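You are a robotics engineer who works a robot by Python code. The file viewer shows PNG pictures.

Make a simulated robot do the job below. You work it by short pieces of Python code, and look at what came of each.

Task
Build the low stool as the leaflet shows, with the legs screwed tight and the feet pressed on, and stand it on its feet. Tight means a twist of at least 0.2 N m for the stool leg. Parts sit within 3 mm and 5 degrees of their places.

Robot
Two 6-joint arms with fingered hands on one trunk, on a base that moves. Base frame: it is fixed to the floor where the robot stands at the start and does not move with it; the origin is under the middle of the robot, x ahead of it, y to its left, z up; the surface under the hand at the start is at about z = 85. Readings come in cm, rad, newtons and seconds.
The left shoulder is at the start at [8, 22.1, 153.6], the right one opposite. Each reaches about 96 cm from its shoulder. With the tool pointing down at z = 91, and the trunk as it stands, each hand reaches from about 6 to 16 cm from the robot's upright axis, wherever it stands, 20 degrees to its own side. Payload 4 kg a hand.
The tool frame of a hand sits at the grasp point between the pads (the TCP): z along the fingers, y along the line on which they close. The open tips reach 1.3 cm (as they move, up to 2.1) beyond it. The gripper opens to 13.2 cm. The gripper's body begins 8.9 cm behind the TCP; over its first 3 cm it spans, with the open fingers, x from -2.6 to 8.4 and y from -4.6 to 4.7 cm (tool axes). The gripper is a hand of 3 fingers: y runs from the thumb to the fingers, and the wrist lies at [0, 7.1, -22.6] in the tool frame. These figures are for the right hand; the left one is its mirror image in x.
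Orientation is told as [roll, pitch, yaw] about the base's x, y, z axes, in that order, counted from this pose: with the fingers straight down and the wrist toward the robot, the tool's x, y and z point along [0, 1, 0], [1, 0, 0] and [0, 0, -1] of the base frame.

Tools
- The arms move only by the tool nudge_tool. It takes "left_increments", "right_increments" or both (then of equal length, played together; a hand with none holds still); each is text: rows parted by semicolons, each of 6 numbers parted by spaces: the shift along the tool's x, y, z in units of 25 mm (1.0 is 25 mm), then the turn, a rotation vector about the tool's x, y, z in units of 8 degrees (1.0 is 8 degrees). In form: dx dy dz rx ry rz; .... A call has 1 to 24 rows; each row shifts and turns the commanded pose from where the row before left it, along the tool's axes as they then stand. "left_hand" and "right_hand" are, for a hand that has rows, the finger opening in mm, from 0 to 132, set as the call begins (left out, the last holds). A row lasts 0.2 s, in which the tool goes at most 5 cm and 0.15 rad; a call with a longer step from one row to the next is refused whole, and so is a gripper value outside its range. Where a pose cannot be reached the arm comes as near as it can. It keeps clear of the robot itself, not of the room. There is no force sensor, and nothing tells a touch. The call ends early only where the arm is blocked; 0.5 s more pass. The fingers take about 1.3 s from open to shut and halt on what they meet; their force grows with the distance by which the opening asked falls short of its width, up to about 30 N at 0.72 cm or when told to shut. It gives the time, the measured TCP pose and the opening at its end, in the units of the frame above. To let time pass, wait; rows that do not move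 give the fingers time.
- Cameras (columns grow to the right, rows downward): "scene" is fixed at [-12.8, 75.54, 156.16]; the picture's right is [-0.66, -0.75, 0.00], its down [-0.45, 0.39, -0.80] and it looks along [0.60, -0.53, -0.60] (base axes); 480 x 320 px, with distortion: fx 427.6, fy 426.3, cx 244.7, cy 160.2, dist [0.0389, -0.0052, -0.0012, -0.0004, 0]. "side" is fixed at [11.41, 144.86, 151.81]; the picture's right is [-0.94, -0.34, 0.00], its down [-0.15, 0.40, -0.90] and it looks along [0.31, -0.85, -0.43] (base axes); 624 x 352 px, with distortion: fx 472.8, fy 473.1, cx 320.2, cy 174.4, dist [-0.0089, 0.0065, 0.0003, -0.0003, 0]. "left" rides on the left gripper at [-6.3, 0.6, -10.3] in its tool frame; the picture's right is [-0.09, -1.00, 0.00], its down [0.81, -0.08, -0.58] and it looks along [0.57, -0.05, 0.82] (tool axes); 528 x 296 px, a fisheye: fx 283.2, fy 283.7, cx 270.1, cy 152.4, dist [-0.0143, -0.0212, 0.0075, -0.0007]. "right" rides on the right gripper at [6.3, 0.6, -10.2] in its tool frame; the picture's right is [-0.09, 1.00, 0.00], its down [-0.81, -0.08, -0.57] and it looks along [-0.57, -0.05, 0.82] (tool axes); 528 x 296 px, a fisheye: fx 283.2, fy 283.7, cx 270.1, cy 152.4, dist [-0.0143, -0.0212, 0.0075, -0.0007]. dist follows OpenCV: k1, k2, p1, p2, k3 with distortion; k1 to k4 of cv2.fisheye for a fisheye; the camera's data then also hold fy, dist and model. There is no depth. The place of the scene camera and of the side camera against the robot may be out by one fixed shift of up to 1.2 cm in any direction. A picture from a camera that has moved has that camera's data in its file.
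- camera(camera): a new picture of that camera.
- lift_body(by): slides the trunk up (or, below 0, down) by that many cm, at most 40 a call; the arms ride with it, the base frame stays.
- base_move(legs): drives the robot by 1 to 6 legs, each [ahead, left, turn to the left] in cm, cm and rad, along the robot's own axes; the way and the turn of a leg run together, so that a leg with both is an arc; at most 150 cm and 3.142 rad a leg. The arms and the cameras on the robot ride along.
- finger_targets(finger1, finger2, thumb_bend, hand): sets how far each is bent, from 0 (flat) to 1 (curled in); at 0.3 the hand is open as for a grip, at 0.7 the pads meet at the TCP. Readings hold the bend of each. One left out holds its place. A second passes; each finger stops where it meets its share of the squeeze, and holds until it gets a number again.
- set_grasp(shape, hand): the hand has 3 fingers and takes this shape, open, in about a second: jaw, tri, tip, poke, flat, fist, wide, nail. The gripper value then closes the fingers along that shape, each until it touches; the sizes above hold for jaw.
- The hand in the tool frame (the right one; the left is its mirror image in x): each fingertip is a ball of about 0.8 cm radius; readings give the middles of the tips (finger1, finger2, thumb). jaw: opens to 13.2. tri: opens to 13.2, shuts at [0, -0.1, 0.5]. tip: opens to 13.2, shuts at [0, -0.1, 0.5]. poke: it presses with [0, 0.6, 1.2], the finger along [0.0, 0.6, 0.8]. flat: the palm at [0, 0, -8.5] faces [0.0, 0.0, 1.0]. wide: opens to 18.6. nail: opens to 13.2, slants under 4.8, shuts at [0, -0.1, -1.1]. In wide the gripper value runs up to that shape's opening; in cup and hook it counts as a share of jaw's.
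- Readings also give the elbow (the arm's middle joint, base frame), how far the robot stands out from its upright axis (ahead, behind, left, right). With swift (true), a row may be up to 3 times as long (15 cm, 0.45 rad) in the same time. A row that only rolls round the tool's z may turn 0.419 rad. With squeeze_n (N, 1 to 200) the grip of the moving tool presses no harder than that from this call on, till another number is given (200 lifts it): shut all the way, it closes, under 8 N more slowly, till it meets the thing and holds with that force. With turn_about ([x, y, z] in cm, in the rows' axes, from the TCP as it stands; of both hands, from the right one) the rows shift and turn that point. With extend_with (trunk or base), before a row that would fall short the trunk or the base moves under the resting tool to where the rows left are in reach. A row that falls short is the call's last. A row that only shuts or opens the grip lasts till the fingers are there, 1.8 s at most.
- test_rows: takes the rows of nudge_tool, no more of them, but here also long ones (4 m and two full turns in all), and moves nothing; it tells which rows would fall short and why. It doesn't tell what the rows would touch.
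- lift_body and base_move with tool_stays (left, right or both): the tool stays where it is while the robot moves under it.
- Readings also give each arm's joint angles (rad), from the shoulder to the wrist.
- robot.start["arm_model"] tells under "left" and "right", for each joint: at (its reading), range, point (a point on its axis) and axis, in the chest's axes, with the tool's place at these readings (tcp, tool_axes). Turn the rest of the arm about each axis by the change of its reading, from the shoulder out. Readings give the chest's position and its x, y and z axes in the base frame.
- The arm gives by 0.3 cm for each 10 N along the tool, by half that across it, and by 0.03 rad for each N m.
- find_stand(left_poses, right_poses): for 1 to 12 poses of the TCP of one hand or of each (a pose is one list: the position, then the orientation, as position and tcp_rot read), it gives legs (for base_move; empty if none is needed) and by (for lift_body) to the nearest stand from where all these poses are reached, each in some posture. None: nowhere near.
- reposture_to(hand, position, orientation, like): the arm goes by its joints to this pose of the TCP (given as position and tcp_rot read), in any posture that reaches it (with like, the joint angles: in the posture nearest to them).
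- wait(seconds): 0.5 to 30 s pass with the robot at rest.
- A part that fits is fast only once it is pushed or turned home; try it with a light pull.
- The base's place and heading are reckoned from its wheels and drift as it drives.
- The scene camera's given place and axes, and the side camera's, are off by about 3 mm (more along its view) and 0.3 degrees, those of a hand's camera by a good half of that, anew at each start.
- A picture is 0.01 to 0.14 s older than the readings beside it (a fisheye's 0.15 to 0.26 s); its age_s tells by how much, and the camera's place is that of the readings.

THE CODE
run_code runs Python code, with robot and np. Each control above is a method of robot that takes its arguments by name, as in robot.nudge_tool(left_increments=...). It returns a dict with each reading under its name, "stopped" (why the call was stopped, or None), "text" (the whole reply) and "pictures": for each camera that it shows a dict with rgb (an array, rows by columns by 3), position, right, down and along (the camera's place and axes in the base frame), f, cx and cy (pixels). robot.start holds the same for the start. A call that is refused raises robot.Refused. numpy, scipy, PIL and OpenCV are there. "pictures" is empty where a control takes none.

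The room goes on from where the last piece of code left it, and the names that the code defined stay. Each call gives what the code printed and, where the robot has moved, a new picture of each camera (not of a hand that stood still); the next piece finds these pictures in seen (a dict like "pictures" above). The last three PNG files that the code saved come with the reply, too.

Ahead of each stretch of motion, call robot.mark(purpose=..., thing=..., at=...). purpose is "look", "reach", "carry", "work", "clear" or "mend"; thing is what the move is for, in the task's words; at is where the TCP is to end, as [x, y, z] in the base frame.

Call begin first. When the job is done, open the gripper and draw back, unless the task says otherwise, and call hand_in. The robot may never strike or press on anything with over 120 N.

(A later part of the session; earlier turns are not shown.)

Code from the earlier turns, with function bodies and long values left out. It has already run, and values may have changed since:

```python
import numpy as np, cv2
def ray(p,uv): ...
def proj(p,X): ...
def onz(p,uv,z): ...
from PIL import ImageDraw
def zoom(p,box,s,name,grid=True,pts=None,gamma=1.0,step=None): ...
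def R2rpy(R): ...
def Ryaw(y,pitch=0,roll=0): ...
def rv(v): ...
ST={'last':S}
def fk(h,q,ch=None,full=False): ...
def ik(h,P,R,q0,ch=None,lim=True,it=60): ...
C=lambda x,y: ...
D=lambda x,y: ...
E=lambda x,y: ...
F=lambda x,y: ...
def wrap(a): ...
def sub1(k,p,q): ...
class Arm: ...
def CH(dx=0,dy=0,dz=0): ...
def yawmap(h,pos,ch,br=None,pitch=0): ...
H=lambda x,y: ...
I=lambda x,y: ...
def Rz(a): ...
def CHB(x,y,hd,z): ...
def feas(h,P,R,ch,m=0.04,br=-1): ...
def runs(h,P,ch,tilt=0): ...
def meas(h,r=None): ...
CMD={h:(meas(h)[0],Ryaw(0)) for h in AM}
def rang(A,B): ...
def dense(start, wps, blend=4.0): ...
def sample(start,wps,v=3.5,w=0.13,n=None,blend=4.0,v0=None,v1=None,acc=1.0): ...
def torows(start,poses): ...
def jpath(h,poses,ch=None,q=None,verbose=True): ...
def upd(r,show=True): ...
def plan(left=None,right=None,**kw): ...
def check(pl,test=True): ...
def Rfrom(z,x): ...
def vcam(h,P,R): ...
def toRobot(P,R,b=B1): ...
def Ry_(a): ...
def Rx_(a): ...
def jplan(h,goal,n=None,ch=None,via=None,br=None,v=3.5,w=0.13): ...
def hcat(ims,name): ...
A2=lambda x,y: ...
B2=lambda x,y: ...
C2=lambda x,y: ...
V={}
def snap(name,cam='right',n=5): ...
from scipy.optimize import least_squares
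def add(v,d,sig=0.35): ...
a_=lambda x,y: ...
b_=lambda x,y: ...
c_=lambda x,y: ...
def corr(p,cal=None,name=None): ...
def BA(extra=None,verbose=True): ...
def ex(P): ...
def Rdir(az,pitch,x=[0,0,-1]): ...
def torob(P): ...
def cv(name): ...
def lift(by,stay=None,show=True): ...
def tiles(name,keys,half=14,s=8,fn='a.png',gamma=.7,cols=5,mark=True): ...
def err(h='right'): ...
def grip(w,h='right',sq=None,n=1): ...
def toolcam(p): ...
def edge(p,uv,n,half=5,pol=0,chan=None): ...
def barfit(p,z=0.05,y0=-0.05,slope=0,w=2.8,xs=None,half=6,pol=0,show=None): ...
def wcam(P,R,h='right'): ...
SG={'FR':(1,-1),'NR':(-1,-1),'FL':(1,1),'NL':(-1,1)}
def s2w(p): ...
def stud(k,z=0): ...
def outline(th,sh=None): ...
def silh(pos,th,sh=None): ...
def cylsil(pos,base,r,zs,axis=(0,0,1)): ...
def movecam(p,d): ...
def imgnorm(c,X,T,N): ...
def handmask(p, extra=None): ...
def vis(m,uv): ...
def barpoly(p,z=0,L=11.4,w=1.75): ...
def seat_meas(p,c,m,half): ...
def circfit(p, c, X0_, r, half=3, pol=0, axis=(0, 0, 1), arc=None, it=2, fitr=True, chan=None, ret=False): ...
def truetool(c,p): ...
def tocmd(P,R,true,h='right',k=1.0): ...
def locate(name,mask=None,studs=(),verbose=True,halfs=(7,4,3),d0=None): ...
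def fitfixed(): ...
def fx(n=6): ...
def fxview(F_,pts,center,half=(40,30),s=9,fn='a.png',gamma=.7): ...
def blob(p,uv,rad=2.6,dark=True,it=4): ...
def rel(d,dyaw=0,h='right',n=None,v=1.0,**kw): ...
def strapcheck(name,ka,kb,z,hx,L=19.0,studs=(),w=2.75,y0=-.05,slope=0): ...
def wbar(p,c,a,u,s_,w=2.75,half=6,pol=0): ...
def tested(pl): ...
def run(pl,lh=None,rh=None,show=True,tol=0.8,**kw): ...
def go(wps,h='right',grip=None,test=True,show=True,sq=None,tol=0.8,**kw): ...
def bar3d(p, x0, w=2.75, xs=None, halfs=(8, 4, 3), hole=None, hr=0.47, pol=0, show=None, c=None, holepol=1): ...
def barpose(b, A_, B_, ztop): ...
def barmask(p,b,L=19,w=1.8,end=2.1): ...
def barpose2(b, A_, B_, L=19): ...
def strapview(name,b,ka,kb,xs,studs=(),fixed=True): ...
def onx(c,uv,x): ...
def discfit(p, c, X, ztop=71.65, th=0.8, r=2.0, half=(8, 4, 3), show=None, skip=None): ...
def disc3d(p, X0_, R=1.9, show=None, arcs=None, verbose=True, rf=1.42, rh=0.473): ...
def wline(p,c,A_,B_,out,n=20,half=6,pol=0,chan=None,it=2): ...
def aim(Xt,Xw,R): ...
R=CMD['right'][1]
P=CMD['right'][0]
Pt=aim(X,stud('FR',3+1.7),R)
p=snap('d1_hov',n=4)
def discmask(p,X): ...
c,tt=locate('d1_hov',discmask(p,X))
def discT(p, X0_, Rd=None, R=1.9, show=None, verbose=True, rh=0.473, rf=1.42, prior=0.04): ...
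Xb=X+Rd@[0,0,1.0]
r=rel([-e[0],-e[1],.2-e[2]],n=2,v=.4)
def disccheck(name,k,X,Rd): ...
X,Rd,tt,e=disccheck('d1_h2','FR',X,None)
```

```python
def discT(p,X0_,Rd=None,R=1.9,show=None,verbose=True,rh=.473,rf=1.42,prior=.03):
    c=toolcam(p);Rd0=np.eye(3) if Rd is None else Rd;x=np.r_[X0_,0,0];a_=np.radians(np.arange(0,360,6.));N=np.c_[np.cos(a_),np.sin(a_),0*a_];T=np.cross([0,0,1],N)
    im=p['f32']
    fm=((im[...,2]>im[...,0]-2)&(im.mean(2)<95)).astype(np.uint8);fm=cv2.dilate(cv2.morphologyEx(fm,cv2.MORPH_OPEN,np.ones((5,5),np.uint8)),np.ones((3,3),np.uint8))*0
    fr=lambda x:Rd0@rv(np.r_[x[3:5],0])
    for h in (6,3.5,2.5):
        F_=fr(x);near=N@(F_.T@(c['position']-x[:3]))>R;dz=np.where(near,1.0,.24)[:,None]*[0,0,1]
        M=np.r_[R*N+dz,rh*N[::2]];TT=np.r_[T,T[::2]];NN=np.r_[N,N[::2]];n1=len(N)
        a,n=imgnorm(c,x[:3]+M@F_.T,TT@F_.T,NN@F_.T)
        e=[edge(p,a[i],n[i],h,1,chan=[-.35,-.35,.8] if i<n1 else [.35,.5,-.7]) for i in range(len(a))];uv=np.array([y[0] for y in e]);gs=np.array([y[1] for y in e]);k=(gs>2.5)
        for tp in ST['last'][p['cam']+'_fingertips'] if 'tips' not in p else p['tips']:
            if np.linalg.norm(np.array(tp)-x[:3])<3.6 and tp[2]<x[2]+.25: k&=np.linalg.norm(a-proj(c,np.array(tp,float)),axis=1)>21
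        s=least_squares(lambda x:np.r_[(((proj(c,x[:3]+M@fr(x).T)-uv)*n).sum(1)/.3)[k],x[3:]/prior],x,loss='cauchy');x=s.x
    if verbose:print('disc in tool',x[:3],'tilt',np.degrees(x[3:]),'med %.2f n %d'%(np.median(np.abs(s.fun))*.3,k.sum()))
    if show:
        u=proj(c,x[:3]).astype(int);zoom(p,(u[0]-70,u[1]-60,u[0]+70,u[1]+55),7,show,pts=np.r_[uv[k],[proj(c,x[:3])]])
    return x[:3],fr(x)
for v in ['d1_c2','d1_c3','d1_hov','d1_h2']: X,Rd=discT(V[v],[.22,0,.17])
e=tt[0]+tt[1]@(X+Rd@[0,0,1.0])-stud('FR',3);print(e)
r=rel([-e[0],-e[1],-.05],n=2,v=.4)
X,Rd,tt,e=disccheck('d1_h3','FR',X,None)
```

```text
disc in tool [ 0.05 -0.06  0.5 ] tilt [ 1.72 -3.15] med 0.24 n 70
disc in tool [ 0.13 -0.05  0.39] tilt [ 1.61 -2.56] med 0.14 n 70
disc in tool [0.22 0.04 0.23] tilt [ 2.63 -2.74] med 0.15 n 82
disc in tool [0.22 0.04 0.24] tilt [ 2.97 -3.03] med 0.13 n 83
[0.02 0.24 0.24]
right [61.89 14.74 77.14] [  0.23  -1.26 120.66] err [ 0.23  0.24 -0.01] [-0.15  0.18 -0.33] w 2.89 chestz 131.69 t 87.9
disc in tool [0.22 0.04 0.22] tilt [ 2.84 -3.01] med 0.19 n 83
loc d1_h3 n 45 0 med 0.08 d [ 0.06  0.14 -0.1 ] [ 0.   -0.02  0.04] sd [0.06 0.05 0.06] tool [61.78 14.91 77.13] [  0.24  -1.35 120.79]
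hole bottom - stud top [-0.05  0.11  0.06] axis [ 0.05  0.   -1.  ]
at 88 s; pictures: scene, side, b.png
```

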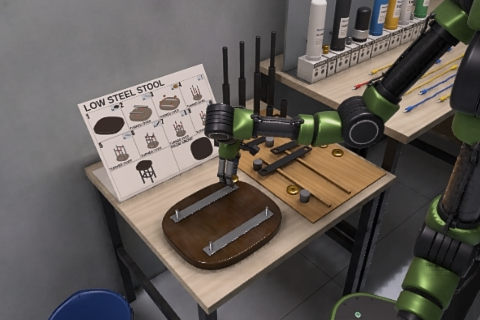

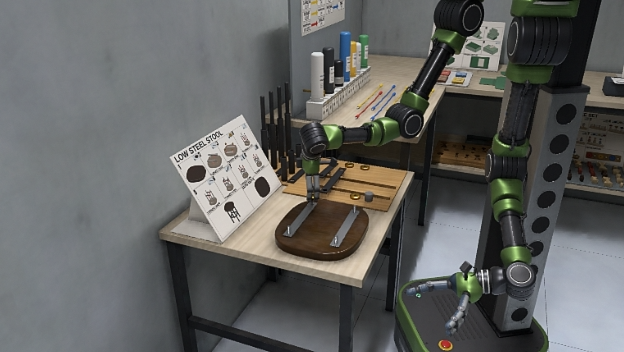

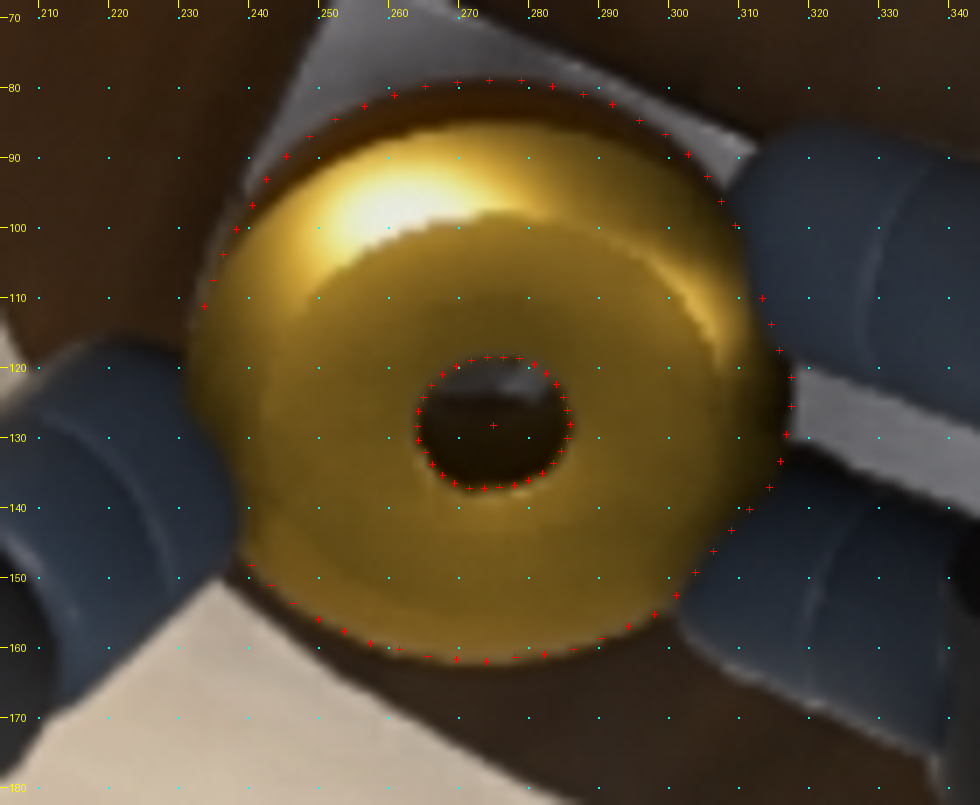

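```python
P,R=CMD['right']
r=go([(P+[.04,-.1,-.1],R,.05),(P+[.04,-.1,-1.25],R)],v=.3,v0=.15,v1=.3);print(r['right_fingertips'])
X,Rd,tt,e=disccheck('d1_h4','FR',X,None)
```

```text
right [61.94 14.54 76.02] [  0.23  -1.26 120.66] err [0.24 0.14 0.12] [-0.15  0.18 -0.33] w 2.81 chestz 131.68 t 89.1
[[1.22, 2.19, 0.63], [-1.21, 1.46, 0.38], [0.01, -2.25, 0.27]]
disc in tool [ 0.22 -0.07  0.4 ] tilt [-14.58  -3.97] med 0.31 n 56
loc d1_h4 n 46 0 med 0.08 d [-0.08  0.07  0.01] [0.04 0.07 0.09] sd [0.06 0.04 0.06] tool [61.82 14.63 76.09] [  0.13  -1.37 120.82]
hole bottom - stud top [-0.09  0.01 -1.13] axis [-0.08  0.27 -0.96]
at 89 s; pictures: scene, right, side, b.png
```

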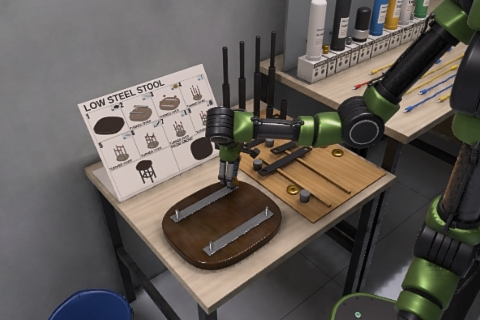

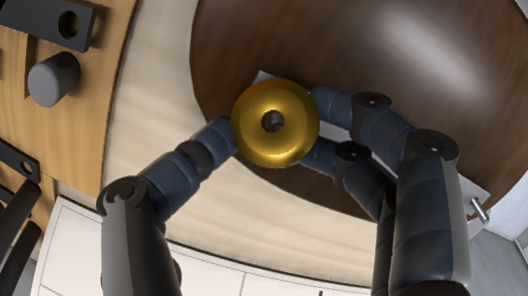

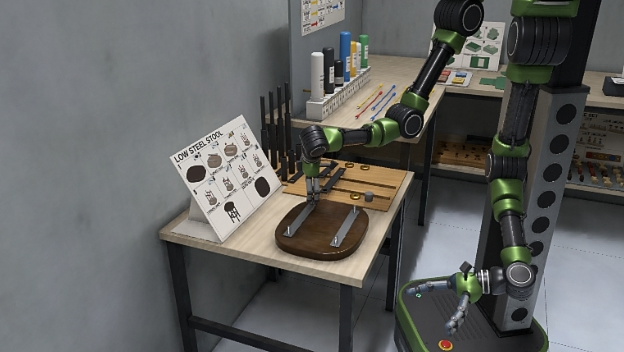

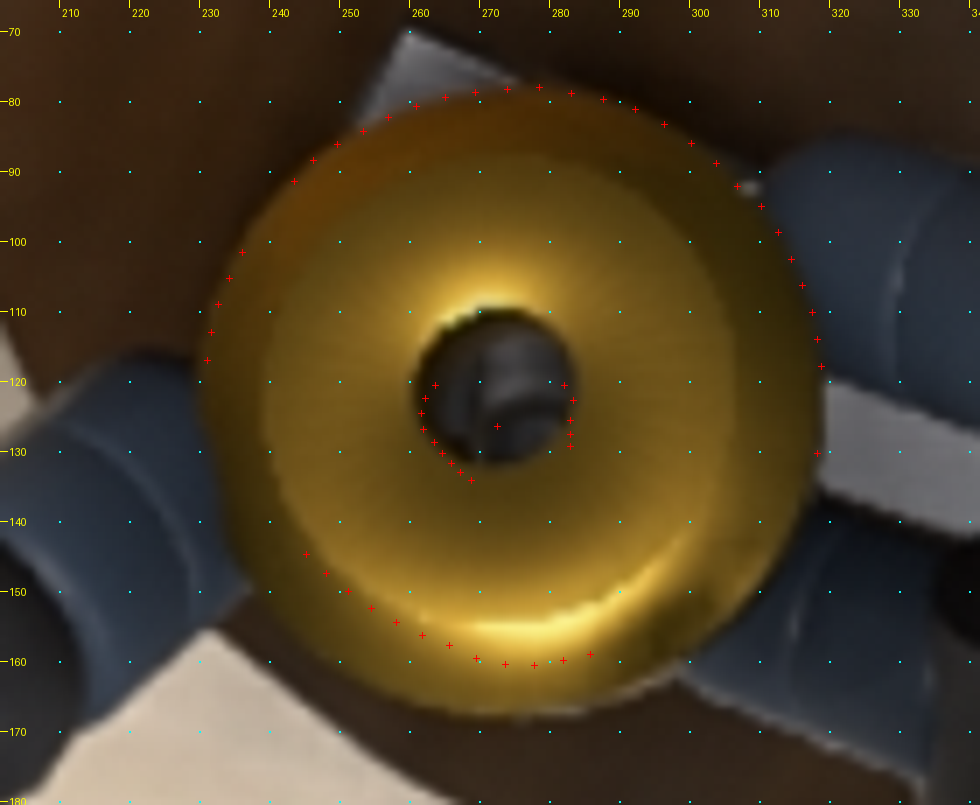

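```python
p=V['d1_h4'];c=p['loc'];tc=toolcam(p)
def discR(p,X0_,Rd0,show='b.png'):
    c=toolcam(p);x=np.r_[X0_,0,0];a_=np.radians(np.arange(0,360,8.));N=np.c_[np.cos(a_),np.sin(a_),0*a_];T=np.cross([0,0,1],N);fr=lambda x:Rd0@rv(np.r_[x[3:5],0])
    for h in (5,3,2.5):
        F_=fr(x);near=N@(F_.T@(c['position']-x[:3]))>1.9;dz=np.where(near,1.0,.24)[:,None]*[0,0,1]
        M=np.r_[1.9*N+dz,.473*N,1.42*N];TT=np.r_[T,T,T];NN=np.r_[N,N,N];n1=len(N)
        a,n=imgnorm(c,x[:3]+M@F_.T,TT@F_.T,NN@F_.T)
        e=[edge(p,a[i],n[i],h,1,chan=[-.35,-.35,.8] if i<n1 else [.35,.5,-.7]) if i<2*n1 else edge(p,a[i],n[i],min(h,3)) for i in range(len(a))];uv=np.array([y[0] for y in e]);gs=np.array([y[1] for y in e]);k=(gs>2.5)
        s=least_squares(lambda x:np.r_[(((proj(c,x[:3]+M@fr(x).T)-uv)*n).sum(1)/.3)[k],x[3:]/.2],x,loss='cauchy');x=s.x
    print('disc',x[:3],'axis',fr(x)[:,2],'med %.2f n %d'%(np.median(np.abs(s.fun))*.3,k.sum()))
    if show:
        u=proj(c,x[:3]).astype(int);zoom(p,(u[0]-70,u[1]-60,u[0]+70,u[1]+60),7,show,pts=np.r_[uv[k],[proj(c,x[:3])]],gamma=.7)
    return x[:3],fr(x)
X4,Rd4=discR(p,onz(tc,[272.3,120.5],-.1),Ry_(-28))
st=tt[1].T@(stud('FR',3)-tt[0]);print('stud top in tool',st,proj(tc,st),'in disc',Rd4.T@(st-X4))
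for v in ['d1_c3','d1_h3']:discR(V[v],[.22,0,.2],np.eye(3),None)
F_=fx(8);fxview(F_,[stud('FR',3),stud('FR',.4)],stud('FR',3),half=(16,16),s=20)
```

```text
disc [ 0.77 -0.04 -0.1 ] axis [-0.61  0.11  0.79] med 0.20 n 135
stud top in tool [0.08 0.15 0.24] [277.97 130.57] in disc [-0.33  0.12  0.71]
disc [ 0.15 -0.05  0.35] axis [-0.03 -0.03  1.  ] med 0.26 n 128
disc [0.22 0.04 0.22] axis [-0.05 -0.05  1.  ] med 0.20 n 134
at 89 s; pictures: b.png, a.png
```

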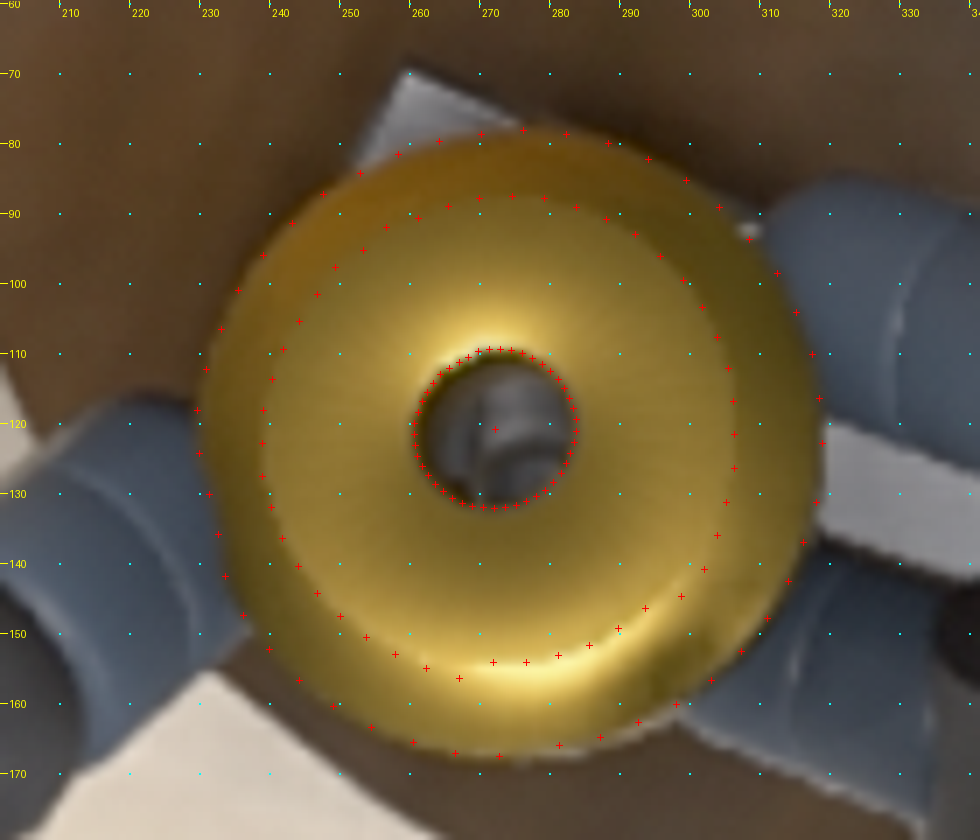

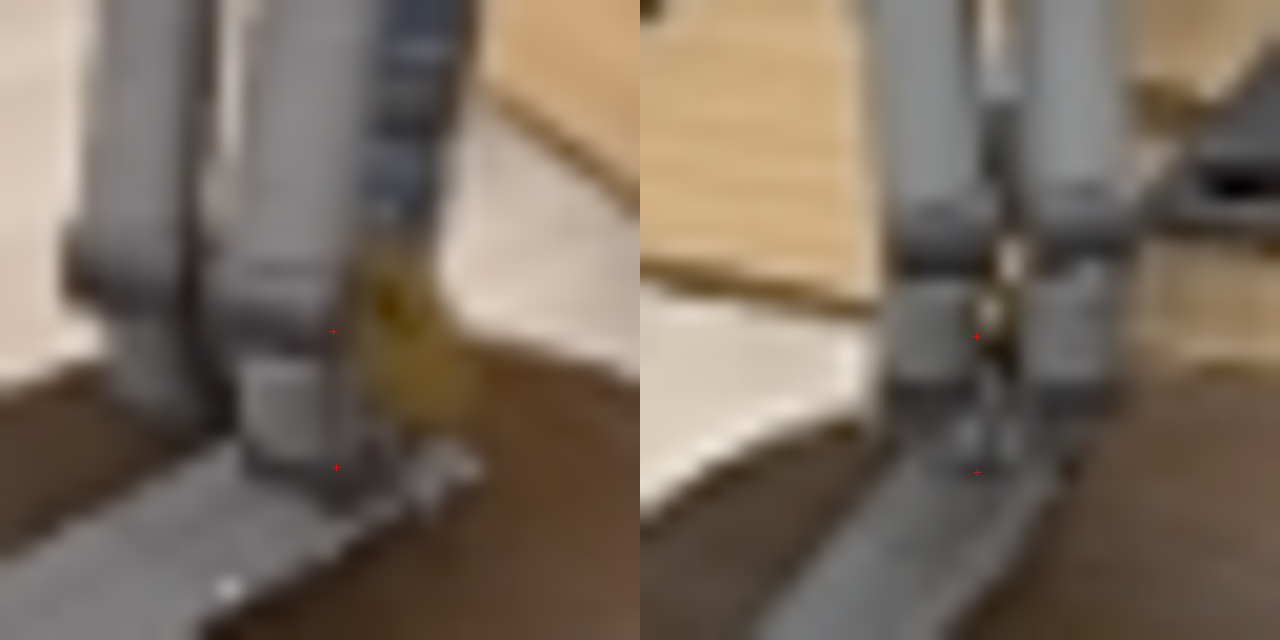

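```python
def holeview(name,X,Rd,k,s=26,g_=.45,half=17):
    p=V[name];tc=toolcam(p);u=proj(tc,X).round().astype(int);a_=np.radians(np.arange(0,360,20.));N=np.c_[np.cos(a_),np.sin(a_),0*a_]
    box=(u[0]-half,u[1]-half-4,u[0]+half,u[1]+half-4);im=zoom((255*(np.clip(p['f32'],0,255)/255)**g_).astype(np.uint8),box,s,None,step=5);d=ImageDraw.Draw(im)
    for pts,col in [(proj(tc,X+(.473*N+[0,0,1.0])@Rd.T),(0,255,0)),(proj(p['loc'],stud(k,2.95)+.39*N),(255,0,0))]:
        for a,b in pts:
            x,y=(a-box[0]+.5)*s,(b-box[1]+.5)*s;d.ellipse([x-1.5,y-1.5,x+1.5,y+1.5],fill=col)
    return im
hcat([holeview(v,np.array([.22,.04,.22]),np.eye(3),'FR',s=20) for v in ['d1_h2','d1_h3']],'a.png')
hcat([zoom((255*(V['d1_c2']['f32']/255)**.5).astype(np.uint8),(255,107,289,141),20,None,step=5),holeview('d1_h4',X4,Rd4,'FR',s=20)],'b.png')
```

```text
at 89 s; pictures: a.png, b.png
```

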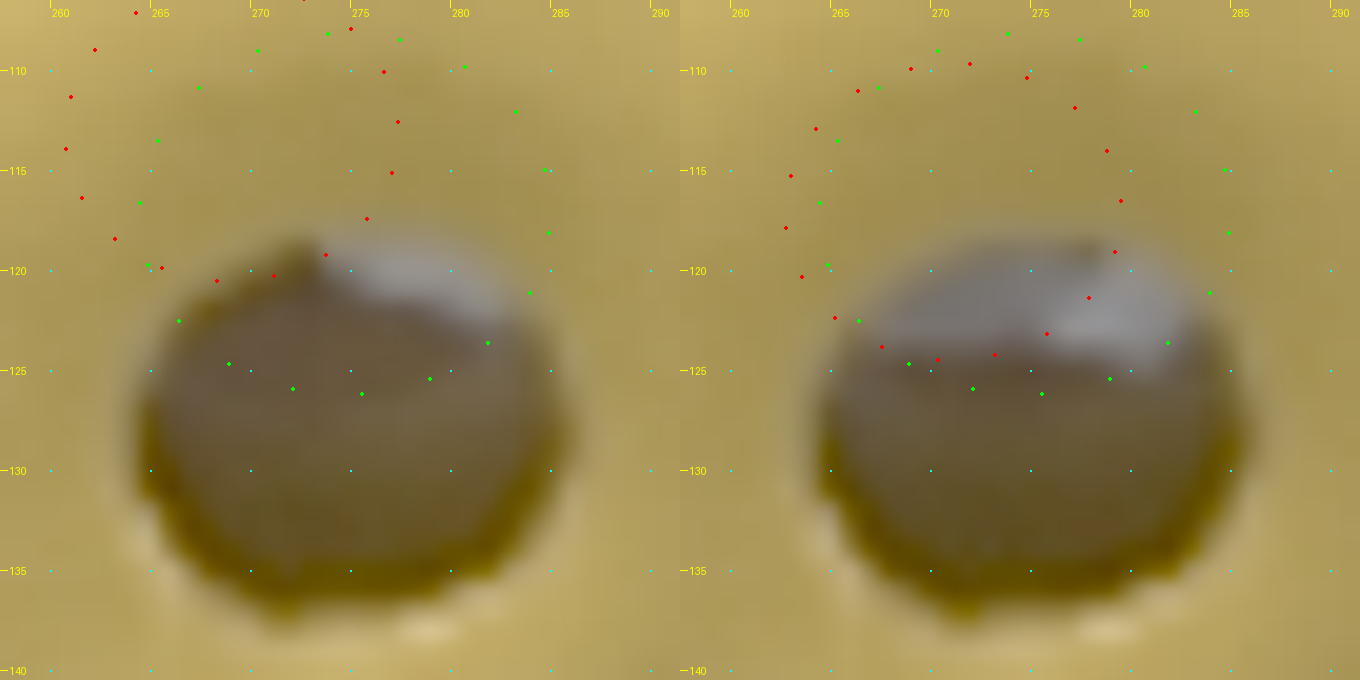

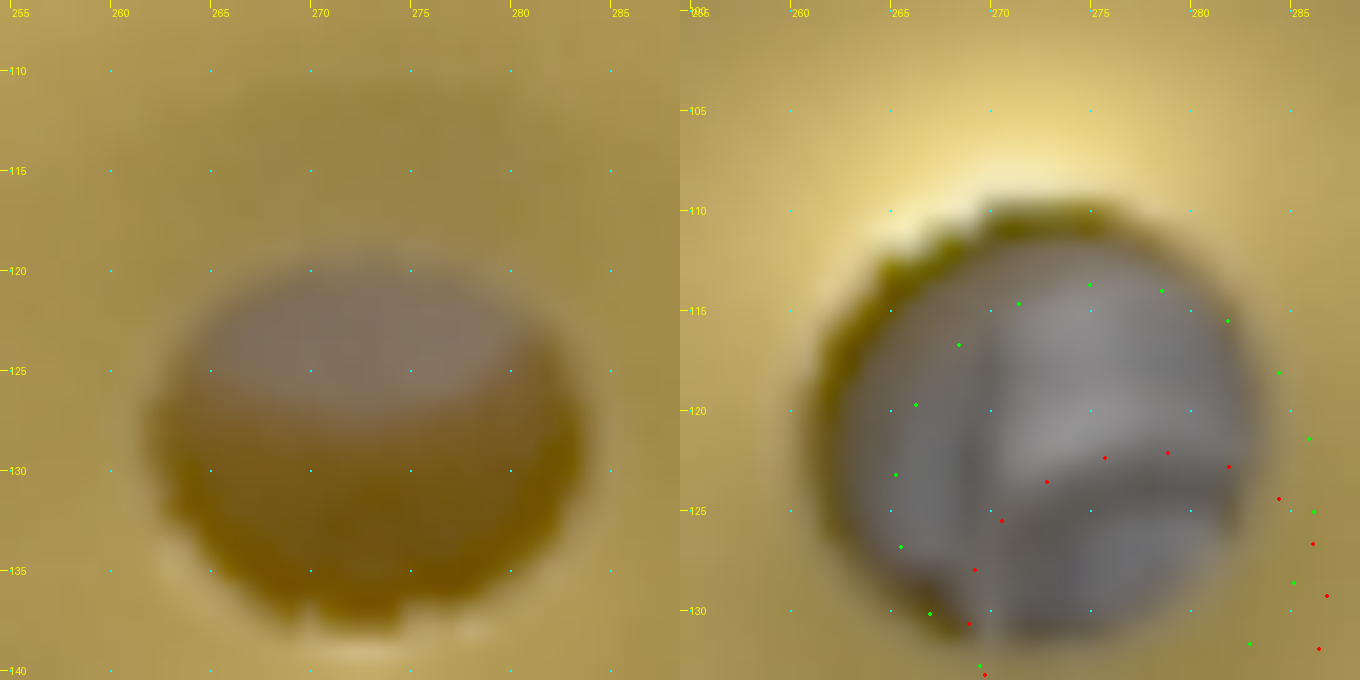

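```python
robot.mark(purpose='mend',thing='first brass disc',at=[61.7,14.7,75.5])
d=ray(tc,[272.3,120.5]);X4=X4+d*(-.14/d[2]);print(X4)
def tiltpose(X,Rd,Rnow,stop,tau,lowdir,bias=.04,farz=0.0,dyaw=0):
    # hand pose with the disc tilted by tau (low side toward lowdir), low rim of the hole against the stud
    l=np.array([np.cos(np.radians(lowdir)),np.sin(np.radians(lowdir)),0]);t=np.radians(tau)
    ax=np.array([0,0,-1.])*np.cos(t)-l*np.sin(t);a0=Rz(dyaw)@Rnow@Rd[:,2];v=np.cross(a0,ax);R=rv(v/max(np.linalg.norm(v),1e-9)*np.arctan2(np.linalg.norm(v),a0@ax))@Rz(dyaw)@Rnow
    H=np.array(stop)+l*(.4-bias-.473*np.cos(t))+[0,0,farz-.473*np.sin(t)]
    return H-R@(X+Rd[:,2]*1.0),R
aw=tt[1]@Rd4[:,2];low=np.degrees(np.arctan2(-aw[1],-aw[0]));print('tilt',np.degrees(np.arccos(-aw[2])),'low side',low)
Pt,Rt=tiltpose(X4,Rd4,tt[1],stud('FR',3),16,low+6,dyaw=6);Pc,Rcm=tocmd(Pt,Rt,tt);print(Pt,np.degrees(R2rpy(Rt)))
pl=plan(right=[(Pc,Rcm)],v=.5,w=.04);check(pl)
```

```text
[ 0.85 -0.03 -0.24]
tilt 38.37866778232035 low side -137.65530690233396
[62.1  15.01 76.13] [ 22.07   3.09 127.16]
right n 11 min margin 0.13 maxstep 0.14 bad [] qend [-0.35  0.83  0.    0.46 -0.66 -1.8  -1.46]
every row is in reach
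right fingertips at the last pose, as now bent (base frame): [[59.7, 15.9, 75.8], [62.1, 16.6, 75.0], [63.4, 13.0, 75.8]]
at 89 s; pictures: scene, side
```

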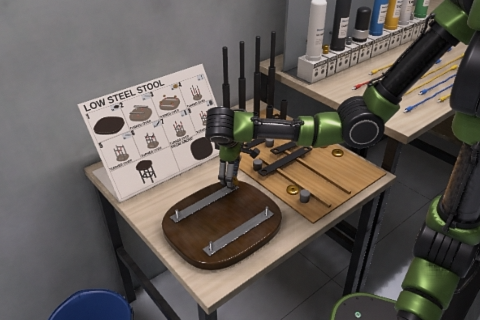

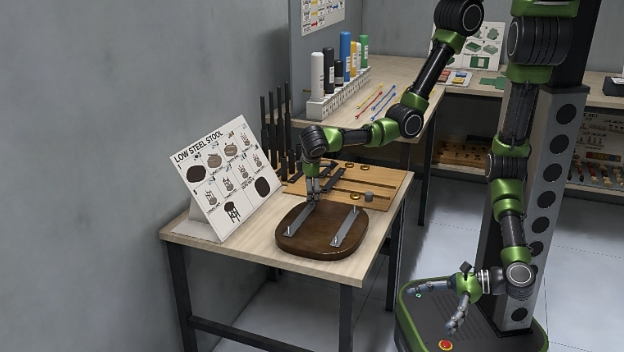

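```python
Pt,Rt=tiltpose(X4,Rd4,tt[1],stud('FR',3),16,low+16,dyaw=16);Pc,Rcm=tocmd(Pt,Rt,tt)
r=go([(Pc,Rcm)],v=.5,w=.05);print(r['right_fingertips'],r['right_joint angles'])
def dstate(name,k,X,Rd):
    p=snap(name,n=4);X,Rd=discR(p,X,Rd,show=None);c,tt=locate(name,discmask(p,X));aw=tt[1]@Rd[:,2]
    print('hole bottom - stud top',tt[0]+tt[1]@(X+Rd[:,2])-stud(k,3),'tilt %.1f low %.0f'%(np.degrees(np.arccos(-aw[2])),np.degrees(np.arctan2(-aw[1],-aw[0]))))
    u=proj(toolcam(p),X).astype(int);hcat([zoom(p,(u[0]-70,u[1]-60,u[0]+70,u[1]+60),5.6,None,gamma=.7),holeview(name,X,Rd,k,s=20)],'b.png');return X,Rd,tt
X5,Rd5,tt=dstate('d1_h5','FR',X4,Rd4)
F_=fx(6);fxview(F_,[stud('FR',3),stud('FR',.4)],stud('FR',3),half=(16,16),s=16)
```

```text
right [61.85 14.93 76.01] [ 21.89   3.15 137.22] err [-0.07  0.08  0.06] [ 0.08 -0.02 -0.1 ] w 2.82 chestz 131.69 t 92.3
[[1.19, 2.2, 0.51], [-1.21, 1.46, 0.38], [-0.04, -2.43, 0.36]] [-0.379, 0.719, 0.0, 0.686, -0.737, -1.794, -1.642]
disc [ 0.81 -0.15 -0.07] axis [-0.67  0.15  0.73] med 0.30 n 135
loc d1_h5 n 42 0 med 0.07 d [-0.12  0.12 -0.07] [0.05 0.07 0.07] sd [0.06 0.05 0.05] tool [61.93 15.07 75.91] [ 21.94   3.11 137.25]
hole bottom - stud top [ 0.03  0.05 -0.49] tilt 20.9 low -117
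at 92 s; pictures: scene, right, side, b.png, a.png
```

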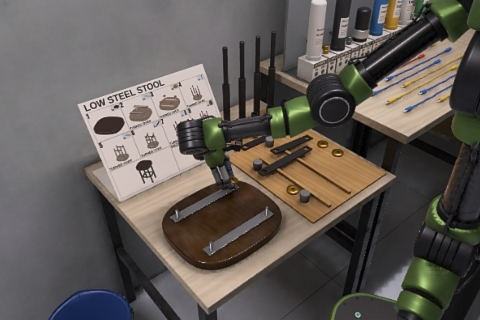

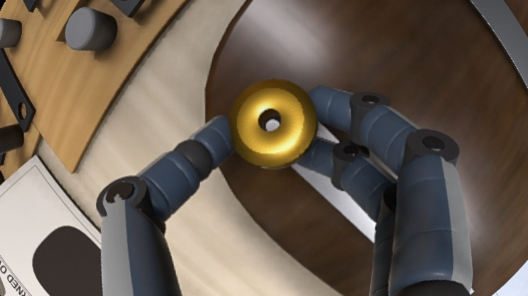

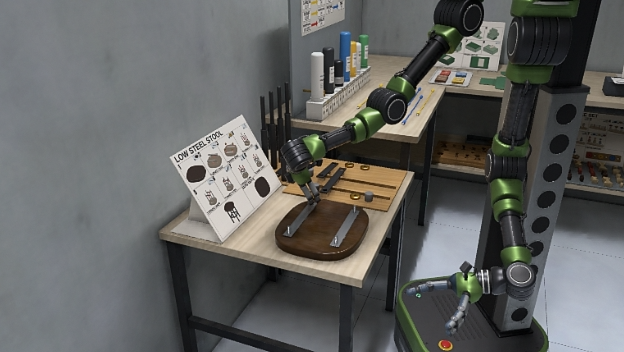

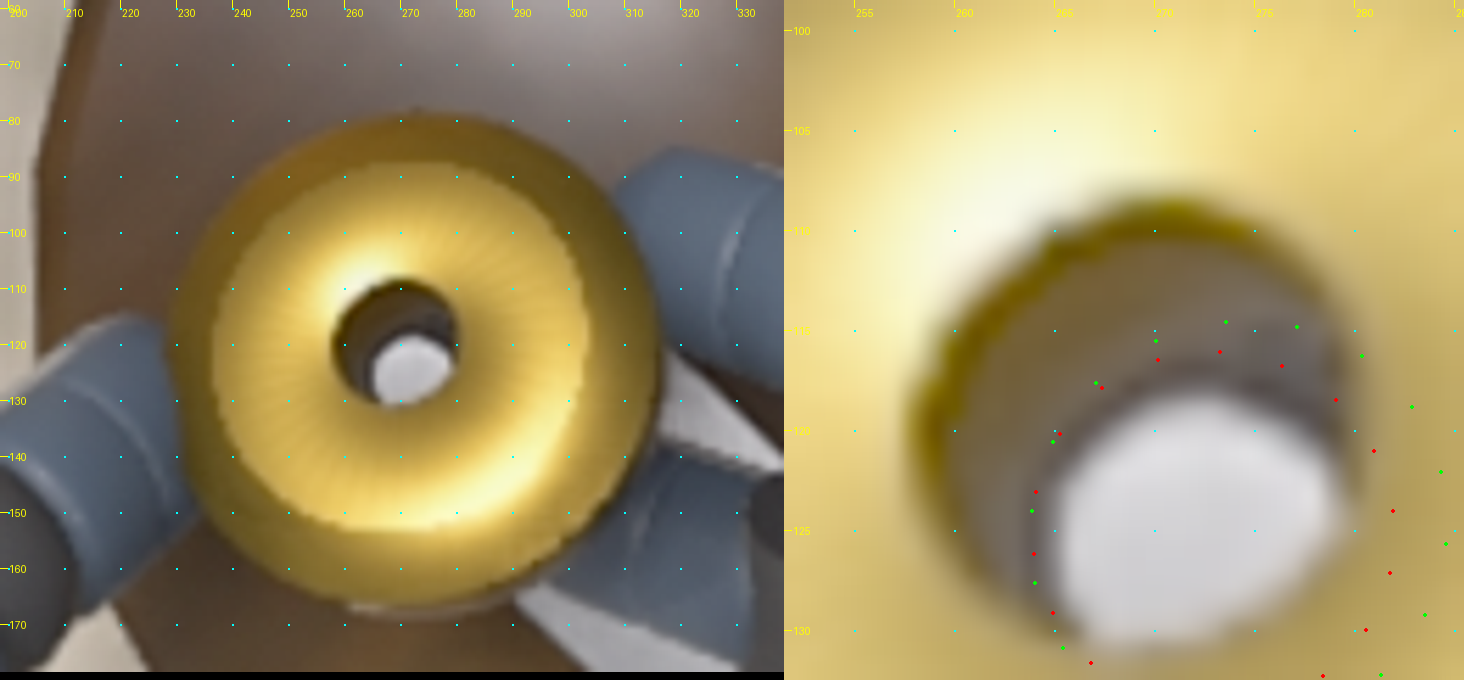

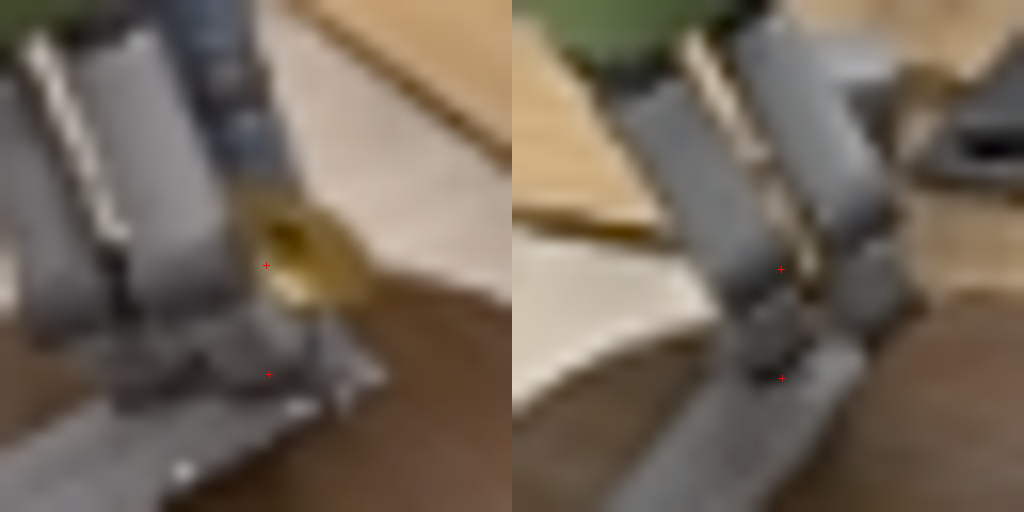

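```python
def levelpose(X,Rd,Rnow,H,frac=1.0,dyaw=0):
    a0=Rz(dyaw)@Rnow@Rd[:,2];ax=np.array([0,0,-1.]);v=np.cross(a0,ax);R=rv(frac*v/max(np.linalg.norm(v),1e-9)*np.arctan2(np.linalg.norm(v),a0@ax))@Rz(dyaw)@Rnow
    return np.array(H)-R@(X+Rd[:,2]*1.0),R
Pt,Rt=levelpose(X5,Rd5,tt[1],stud('FR',3-.85),frac=.72,dyaw=22);Pc,Rcm=tocmd(Pt,Rt,tt);print(Pt,np.degrees(R2rpy(Rt)),[(Pt+Rt@np.array(t))[2] for t in r['right_fingertips']])
pl=plan(right=[(Pc,Rcm)],v=.5,w=.05);qs=jpath('right',pl['right'])
if qs[1]>.05 and qs[0][-1][3]>.45:
    r=go([(Pc,Rcm)],v=.5,w=.05);print(r['right_fingertips'])
    X6,Rd6,tt=dstate('d1_h6','FR',X5,Rd5)
```

```text
[61.78 15.22 75.44] [ 36.54   7.1  160.56] [np.float64(75.46277674968891), np.float64(74.23984391047776), np.float64(75.42825105101257)]
right n 10 min margin 0.25 maxstep 0.10 bad [4, 5, 6, 7, 8, 9] qend [-0.42  0.85  0.    0.38 -0.81 -1.67 -1.67]
at 92 s; pictures: none, as the robot has not moved
```

```python
for frac,dy in [(.38,14),(.38,20),(.3,20),(.25,25)]:
    Pt,Rt=levelpose(X5,Rd5,tt[1],stud('FR',3-.75),frac=frac,dyaw=dy);Pc,Rcm=tocmd(Pt,Rt,tt)
    pl=plan(right=[(Pc,Rcm)],v=.5,w=.07);qs=jpath('right',pl['right'])
    if not qs[3] and qs[0][-1][3]>.45: break
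r=go([(Pc,Rcm)],v=.5,w=.07);print(r['right_fingertips'])
X6,Rd6,tt=dstate('d1_h6','FR',X5,Rd5)
```

```text
right n 5 min margin 0.26 maxstep 0.10 bad [] qend [-0.43  0.86  0.    0.35 -0.84 -1.63 -1.73]
right n 6 min margin 0.26 maxstep 0.07 bad [] qend [-0.45  0.75  0.    0.57 -0.87 -1.63 -1.86]
right [61.82 15.07 75.51] [ 29.56   5.33 157.39] err [ 0.03  0.13 -0.13] [ 0.1  -0.04 -0.49] w 2.81 chestz 131.73 t 93.8
[[1.19, 2.2, 0.51], [-1.21, 1.46, 0.38], [-0.04, -2.43, 0.36]]
disc [ 0.78 -0.13 -0.05] axis [-0.66  0.15  0.74] med 0.23 n 135
loc d1_h6 n 30 0 med 0.15 d [-0.08  0.03  0.07] [ 0.09 -0.01 -0.14] sd [0.06 0.05 0.04] tool [61.84 15.24 75.67] [ 29.59   5.4  157.24]
hole bottom - stud top [ 0.02  0.09 -0.71] tilt 12.5 low -98
at 94 s; pictures: scene, right, side, b.png
```

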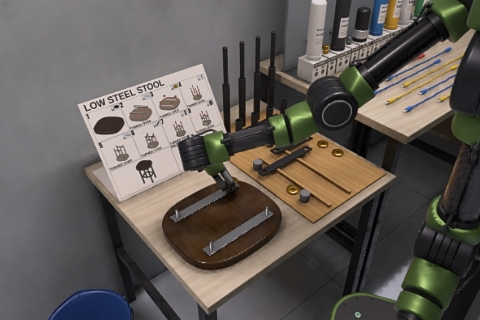

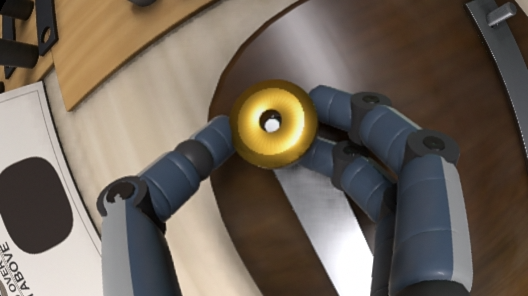

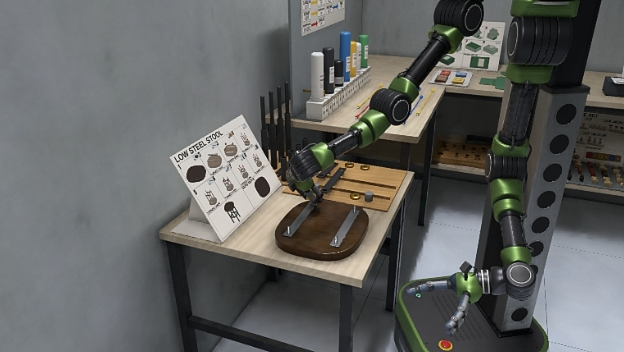

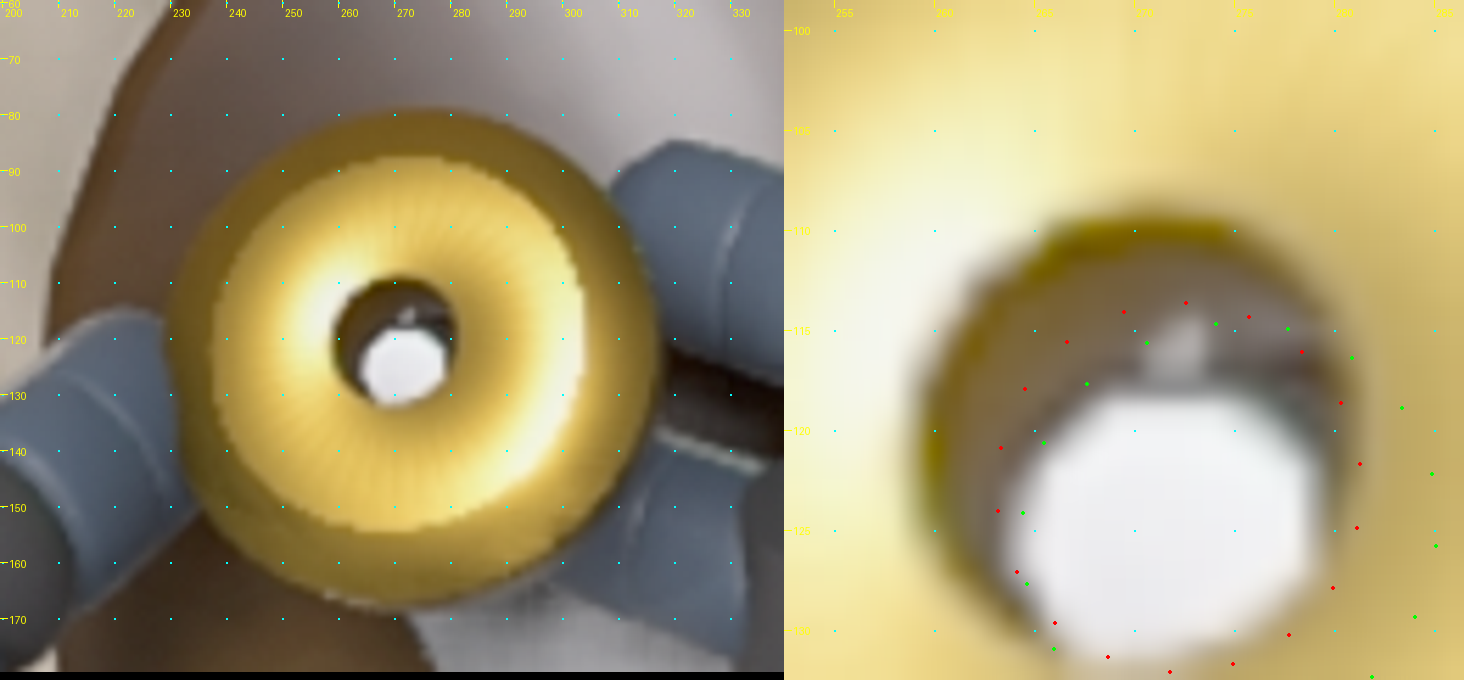

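```python
robot.mark(purpose='clear',thing='first brass disc',at=[60.5,14,80])
r=grip(54,sq=20)
P,R=CMD['right']
r=go([(P+[-1.2,-1.2,4.0],Ryaw(160,3,15))],v=1.5)
p=snap('d1_rel',n=3);zoom(p,(170,20,400,200),5,'b.png',gamma=.7)
F_=fx(6);fxview(F_,[stud('FR',3),stud('FR',1.4),stud('FR',.4)],stud('FR',3),half=(16,16),s=16)
```

```text
right [61.77 15.07 75.51] [ 29.39   5.39 157.39] err [-0.02  0.13 -0.13] [ 0.24 -0.15 -0.47] w 5.44 chestz 131.73 t 95.2
tips [[1.11, 3.5, 0.46], [-1.26, 3.59, 0.56], [0.06, -3.59, 0.44]] bend [0.54, 0.53, 0.53]
right [60.59 13.72 79.46] [ 15.18   2.92 159.8 ] err [ 0.   -0.02 -0.18] [-0.15  0.14 -0.21] w 5.43 chestz 131.71 t 96.5
at 97 s; pictures: scene, right, side, b.png, a.png
```

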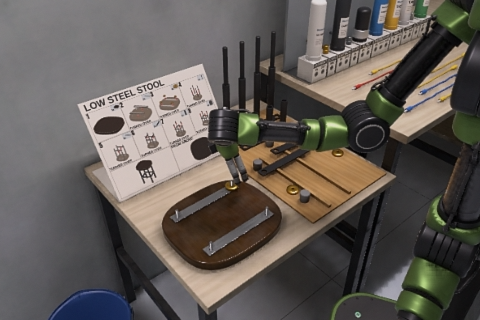

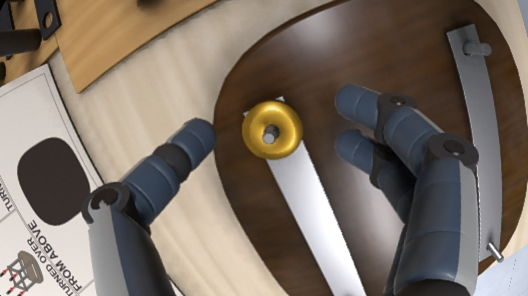

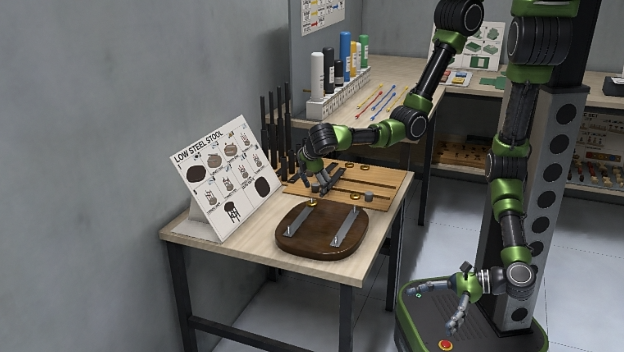

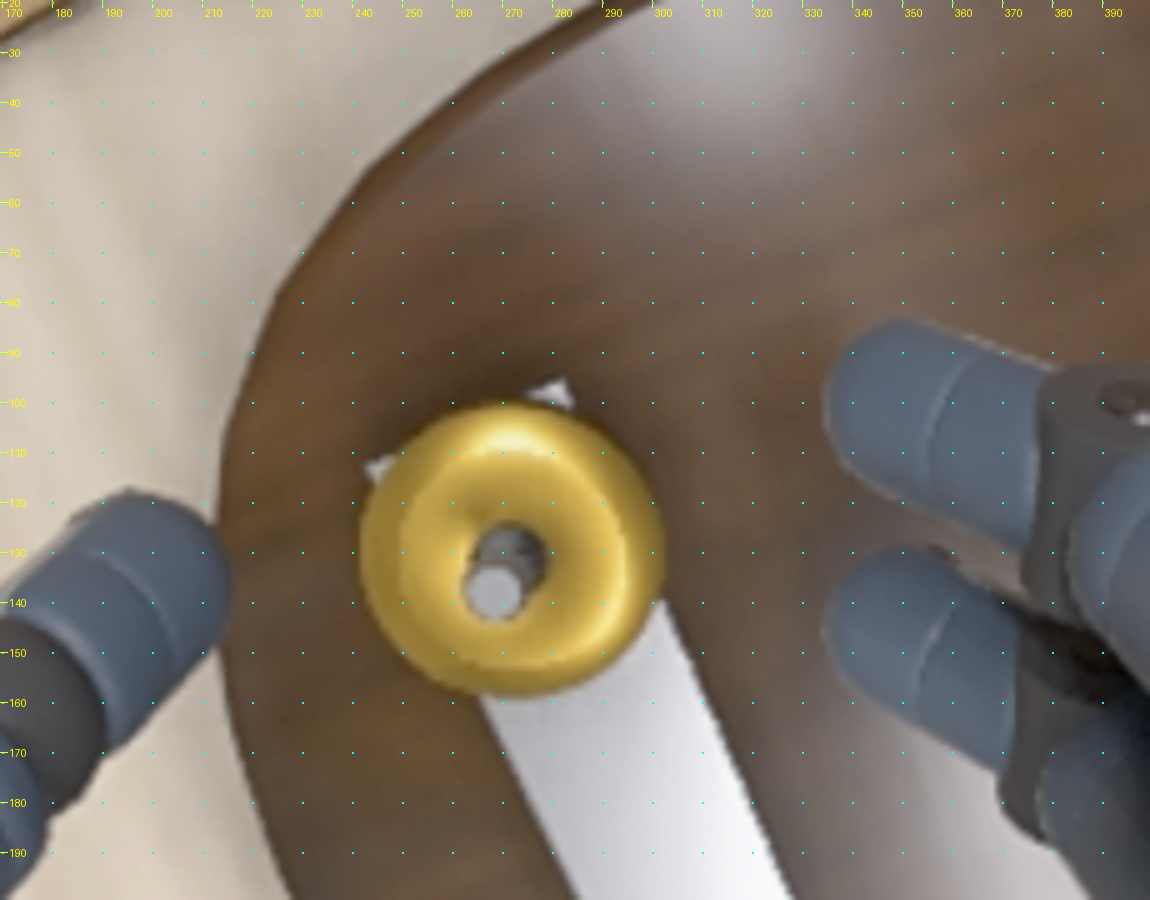

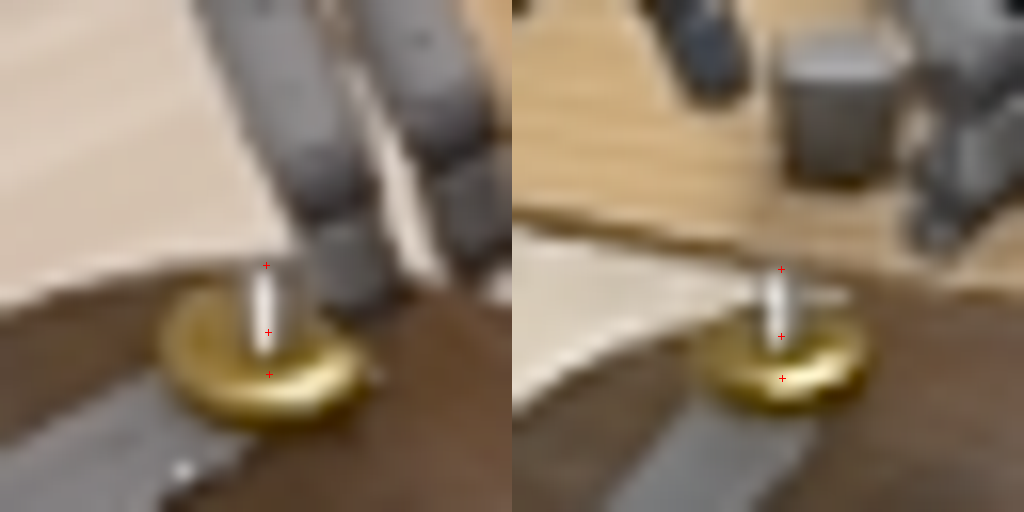

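```python
p=V['d1_rel'];c,tt=locate('d1_rel');Xs=tt[1].T@(stud('FR',1.4)-tt[0]);Rd=tt[1].T@Ryaw(160)
X,Rd=discR(p,Xs,Rd,show='b.png');print('top centre - nominal',tt[0]+tt[1]@X-stud('FR',1.4),'axis',tt[1]@Rd[:,2])
a_=np.radians(np.arange(0,360,20.));N=np.c_[np.cos(a_),np.sin(a_),0*a_]
fxview(F_,np.r_[stud('FR',.4)+1.9*N,stud('FR',1.16)+1.9*N],stud('FR',2),half=(14,14),s=22)
```

```text
loc d1_rel n 81 0 med 0.07 d [ 0.01  0.08 -0.04] [-0.08 -0.01  0.14] sd [0.06 0.03 0.03] tool [60.65 13.88 79.34] [ 15.22   3.08 159.92]
disc [-2.72 -0.35  4.87] axis [-0.32  0.01  0.95] med 0.30 n 131
top centre - nominal [ 0.05  0.21 -0.29] axis [ 0.06  0.04 -1.  ]
at 97 s; pictures: b.png, a.png
```

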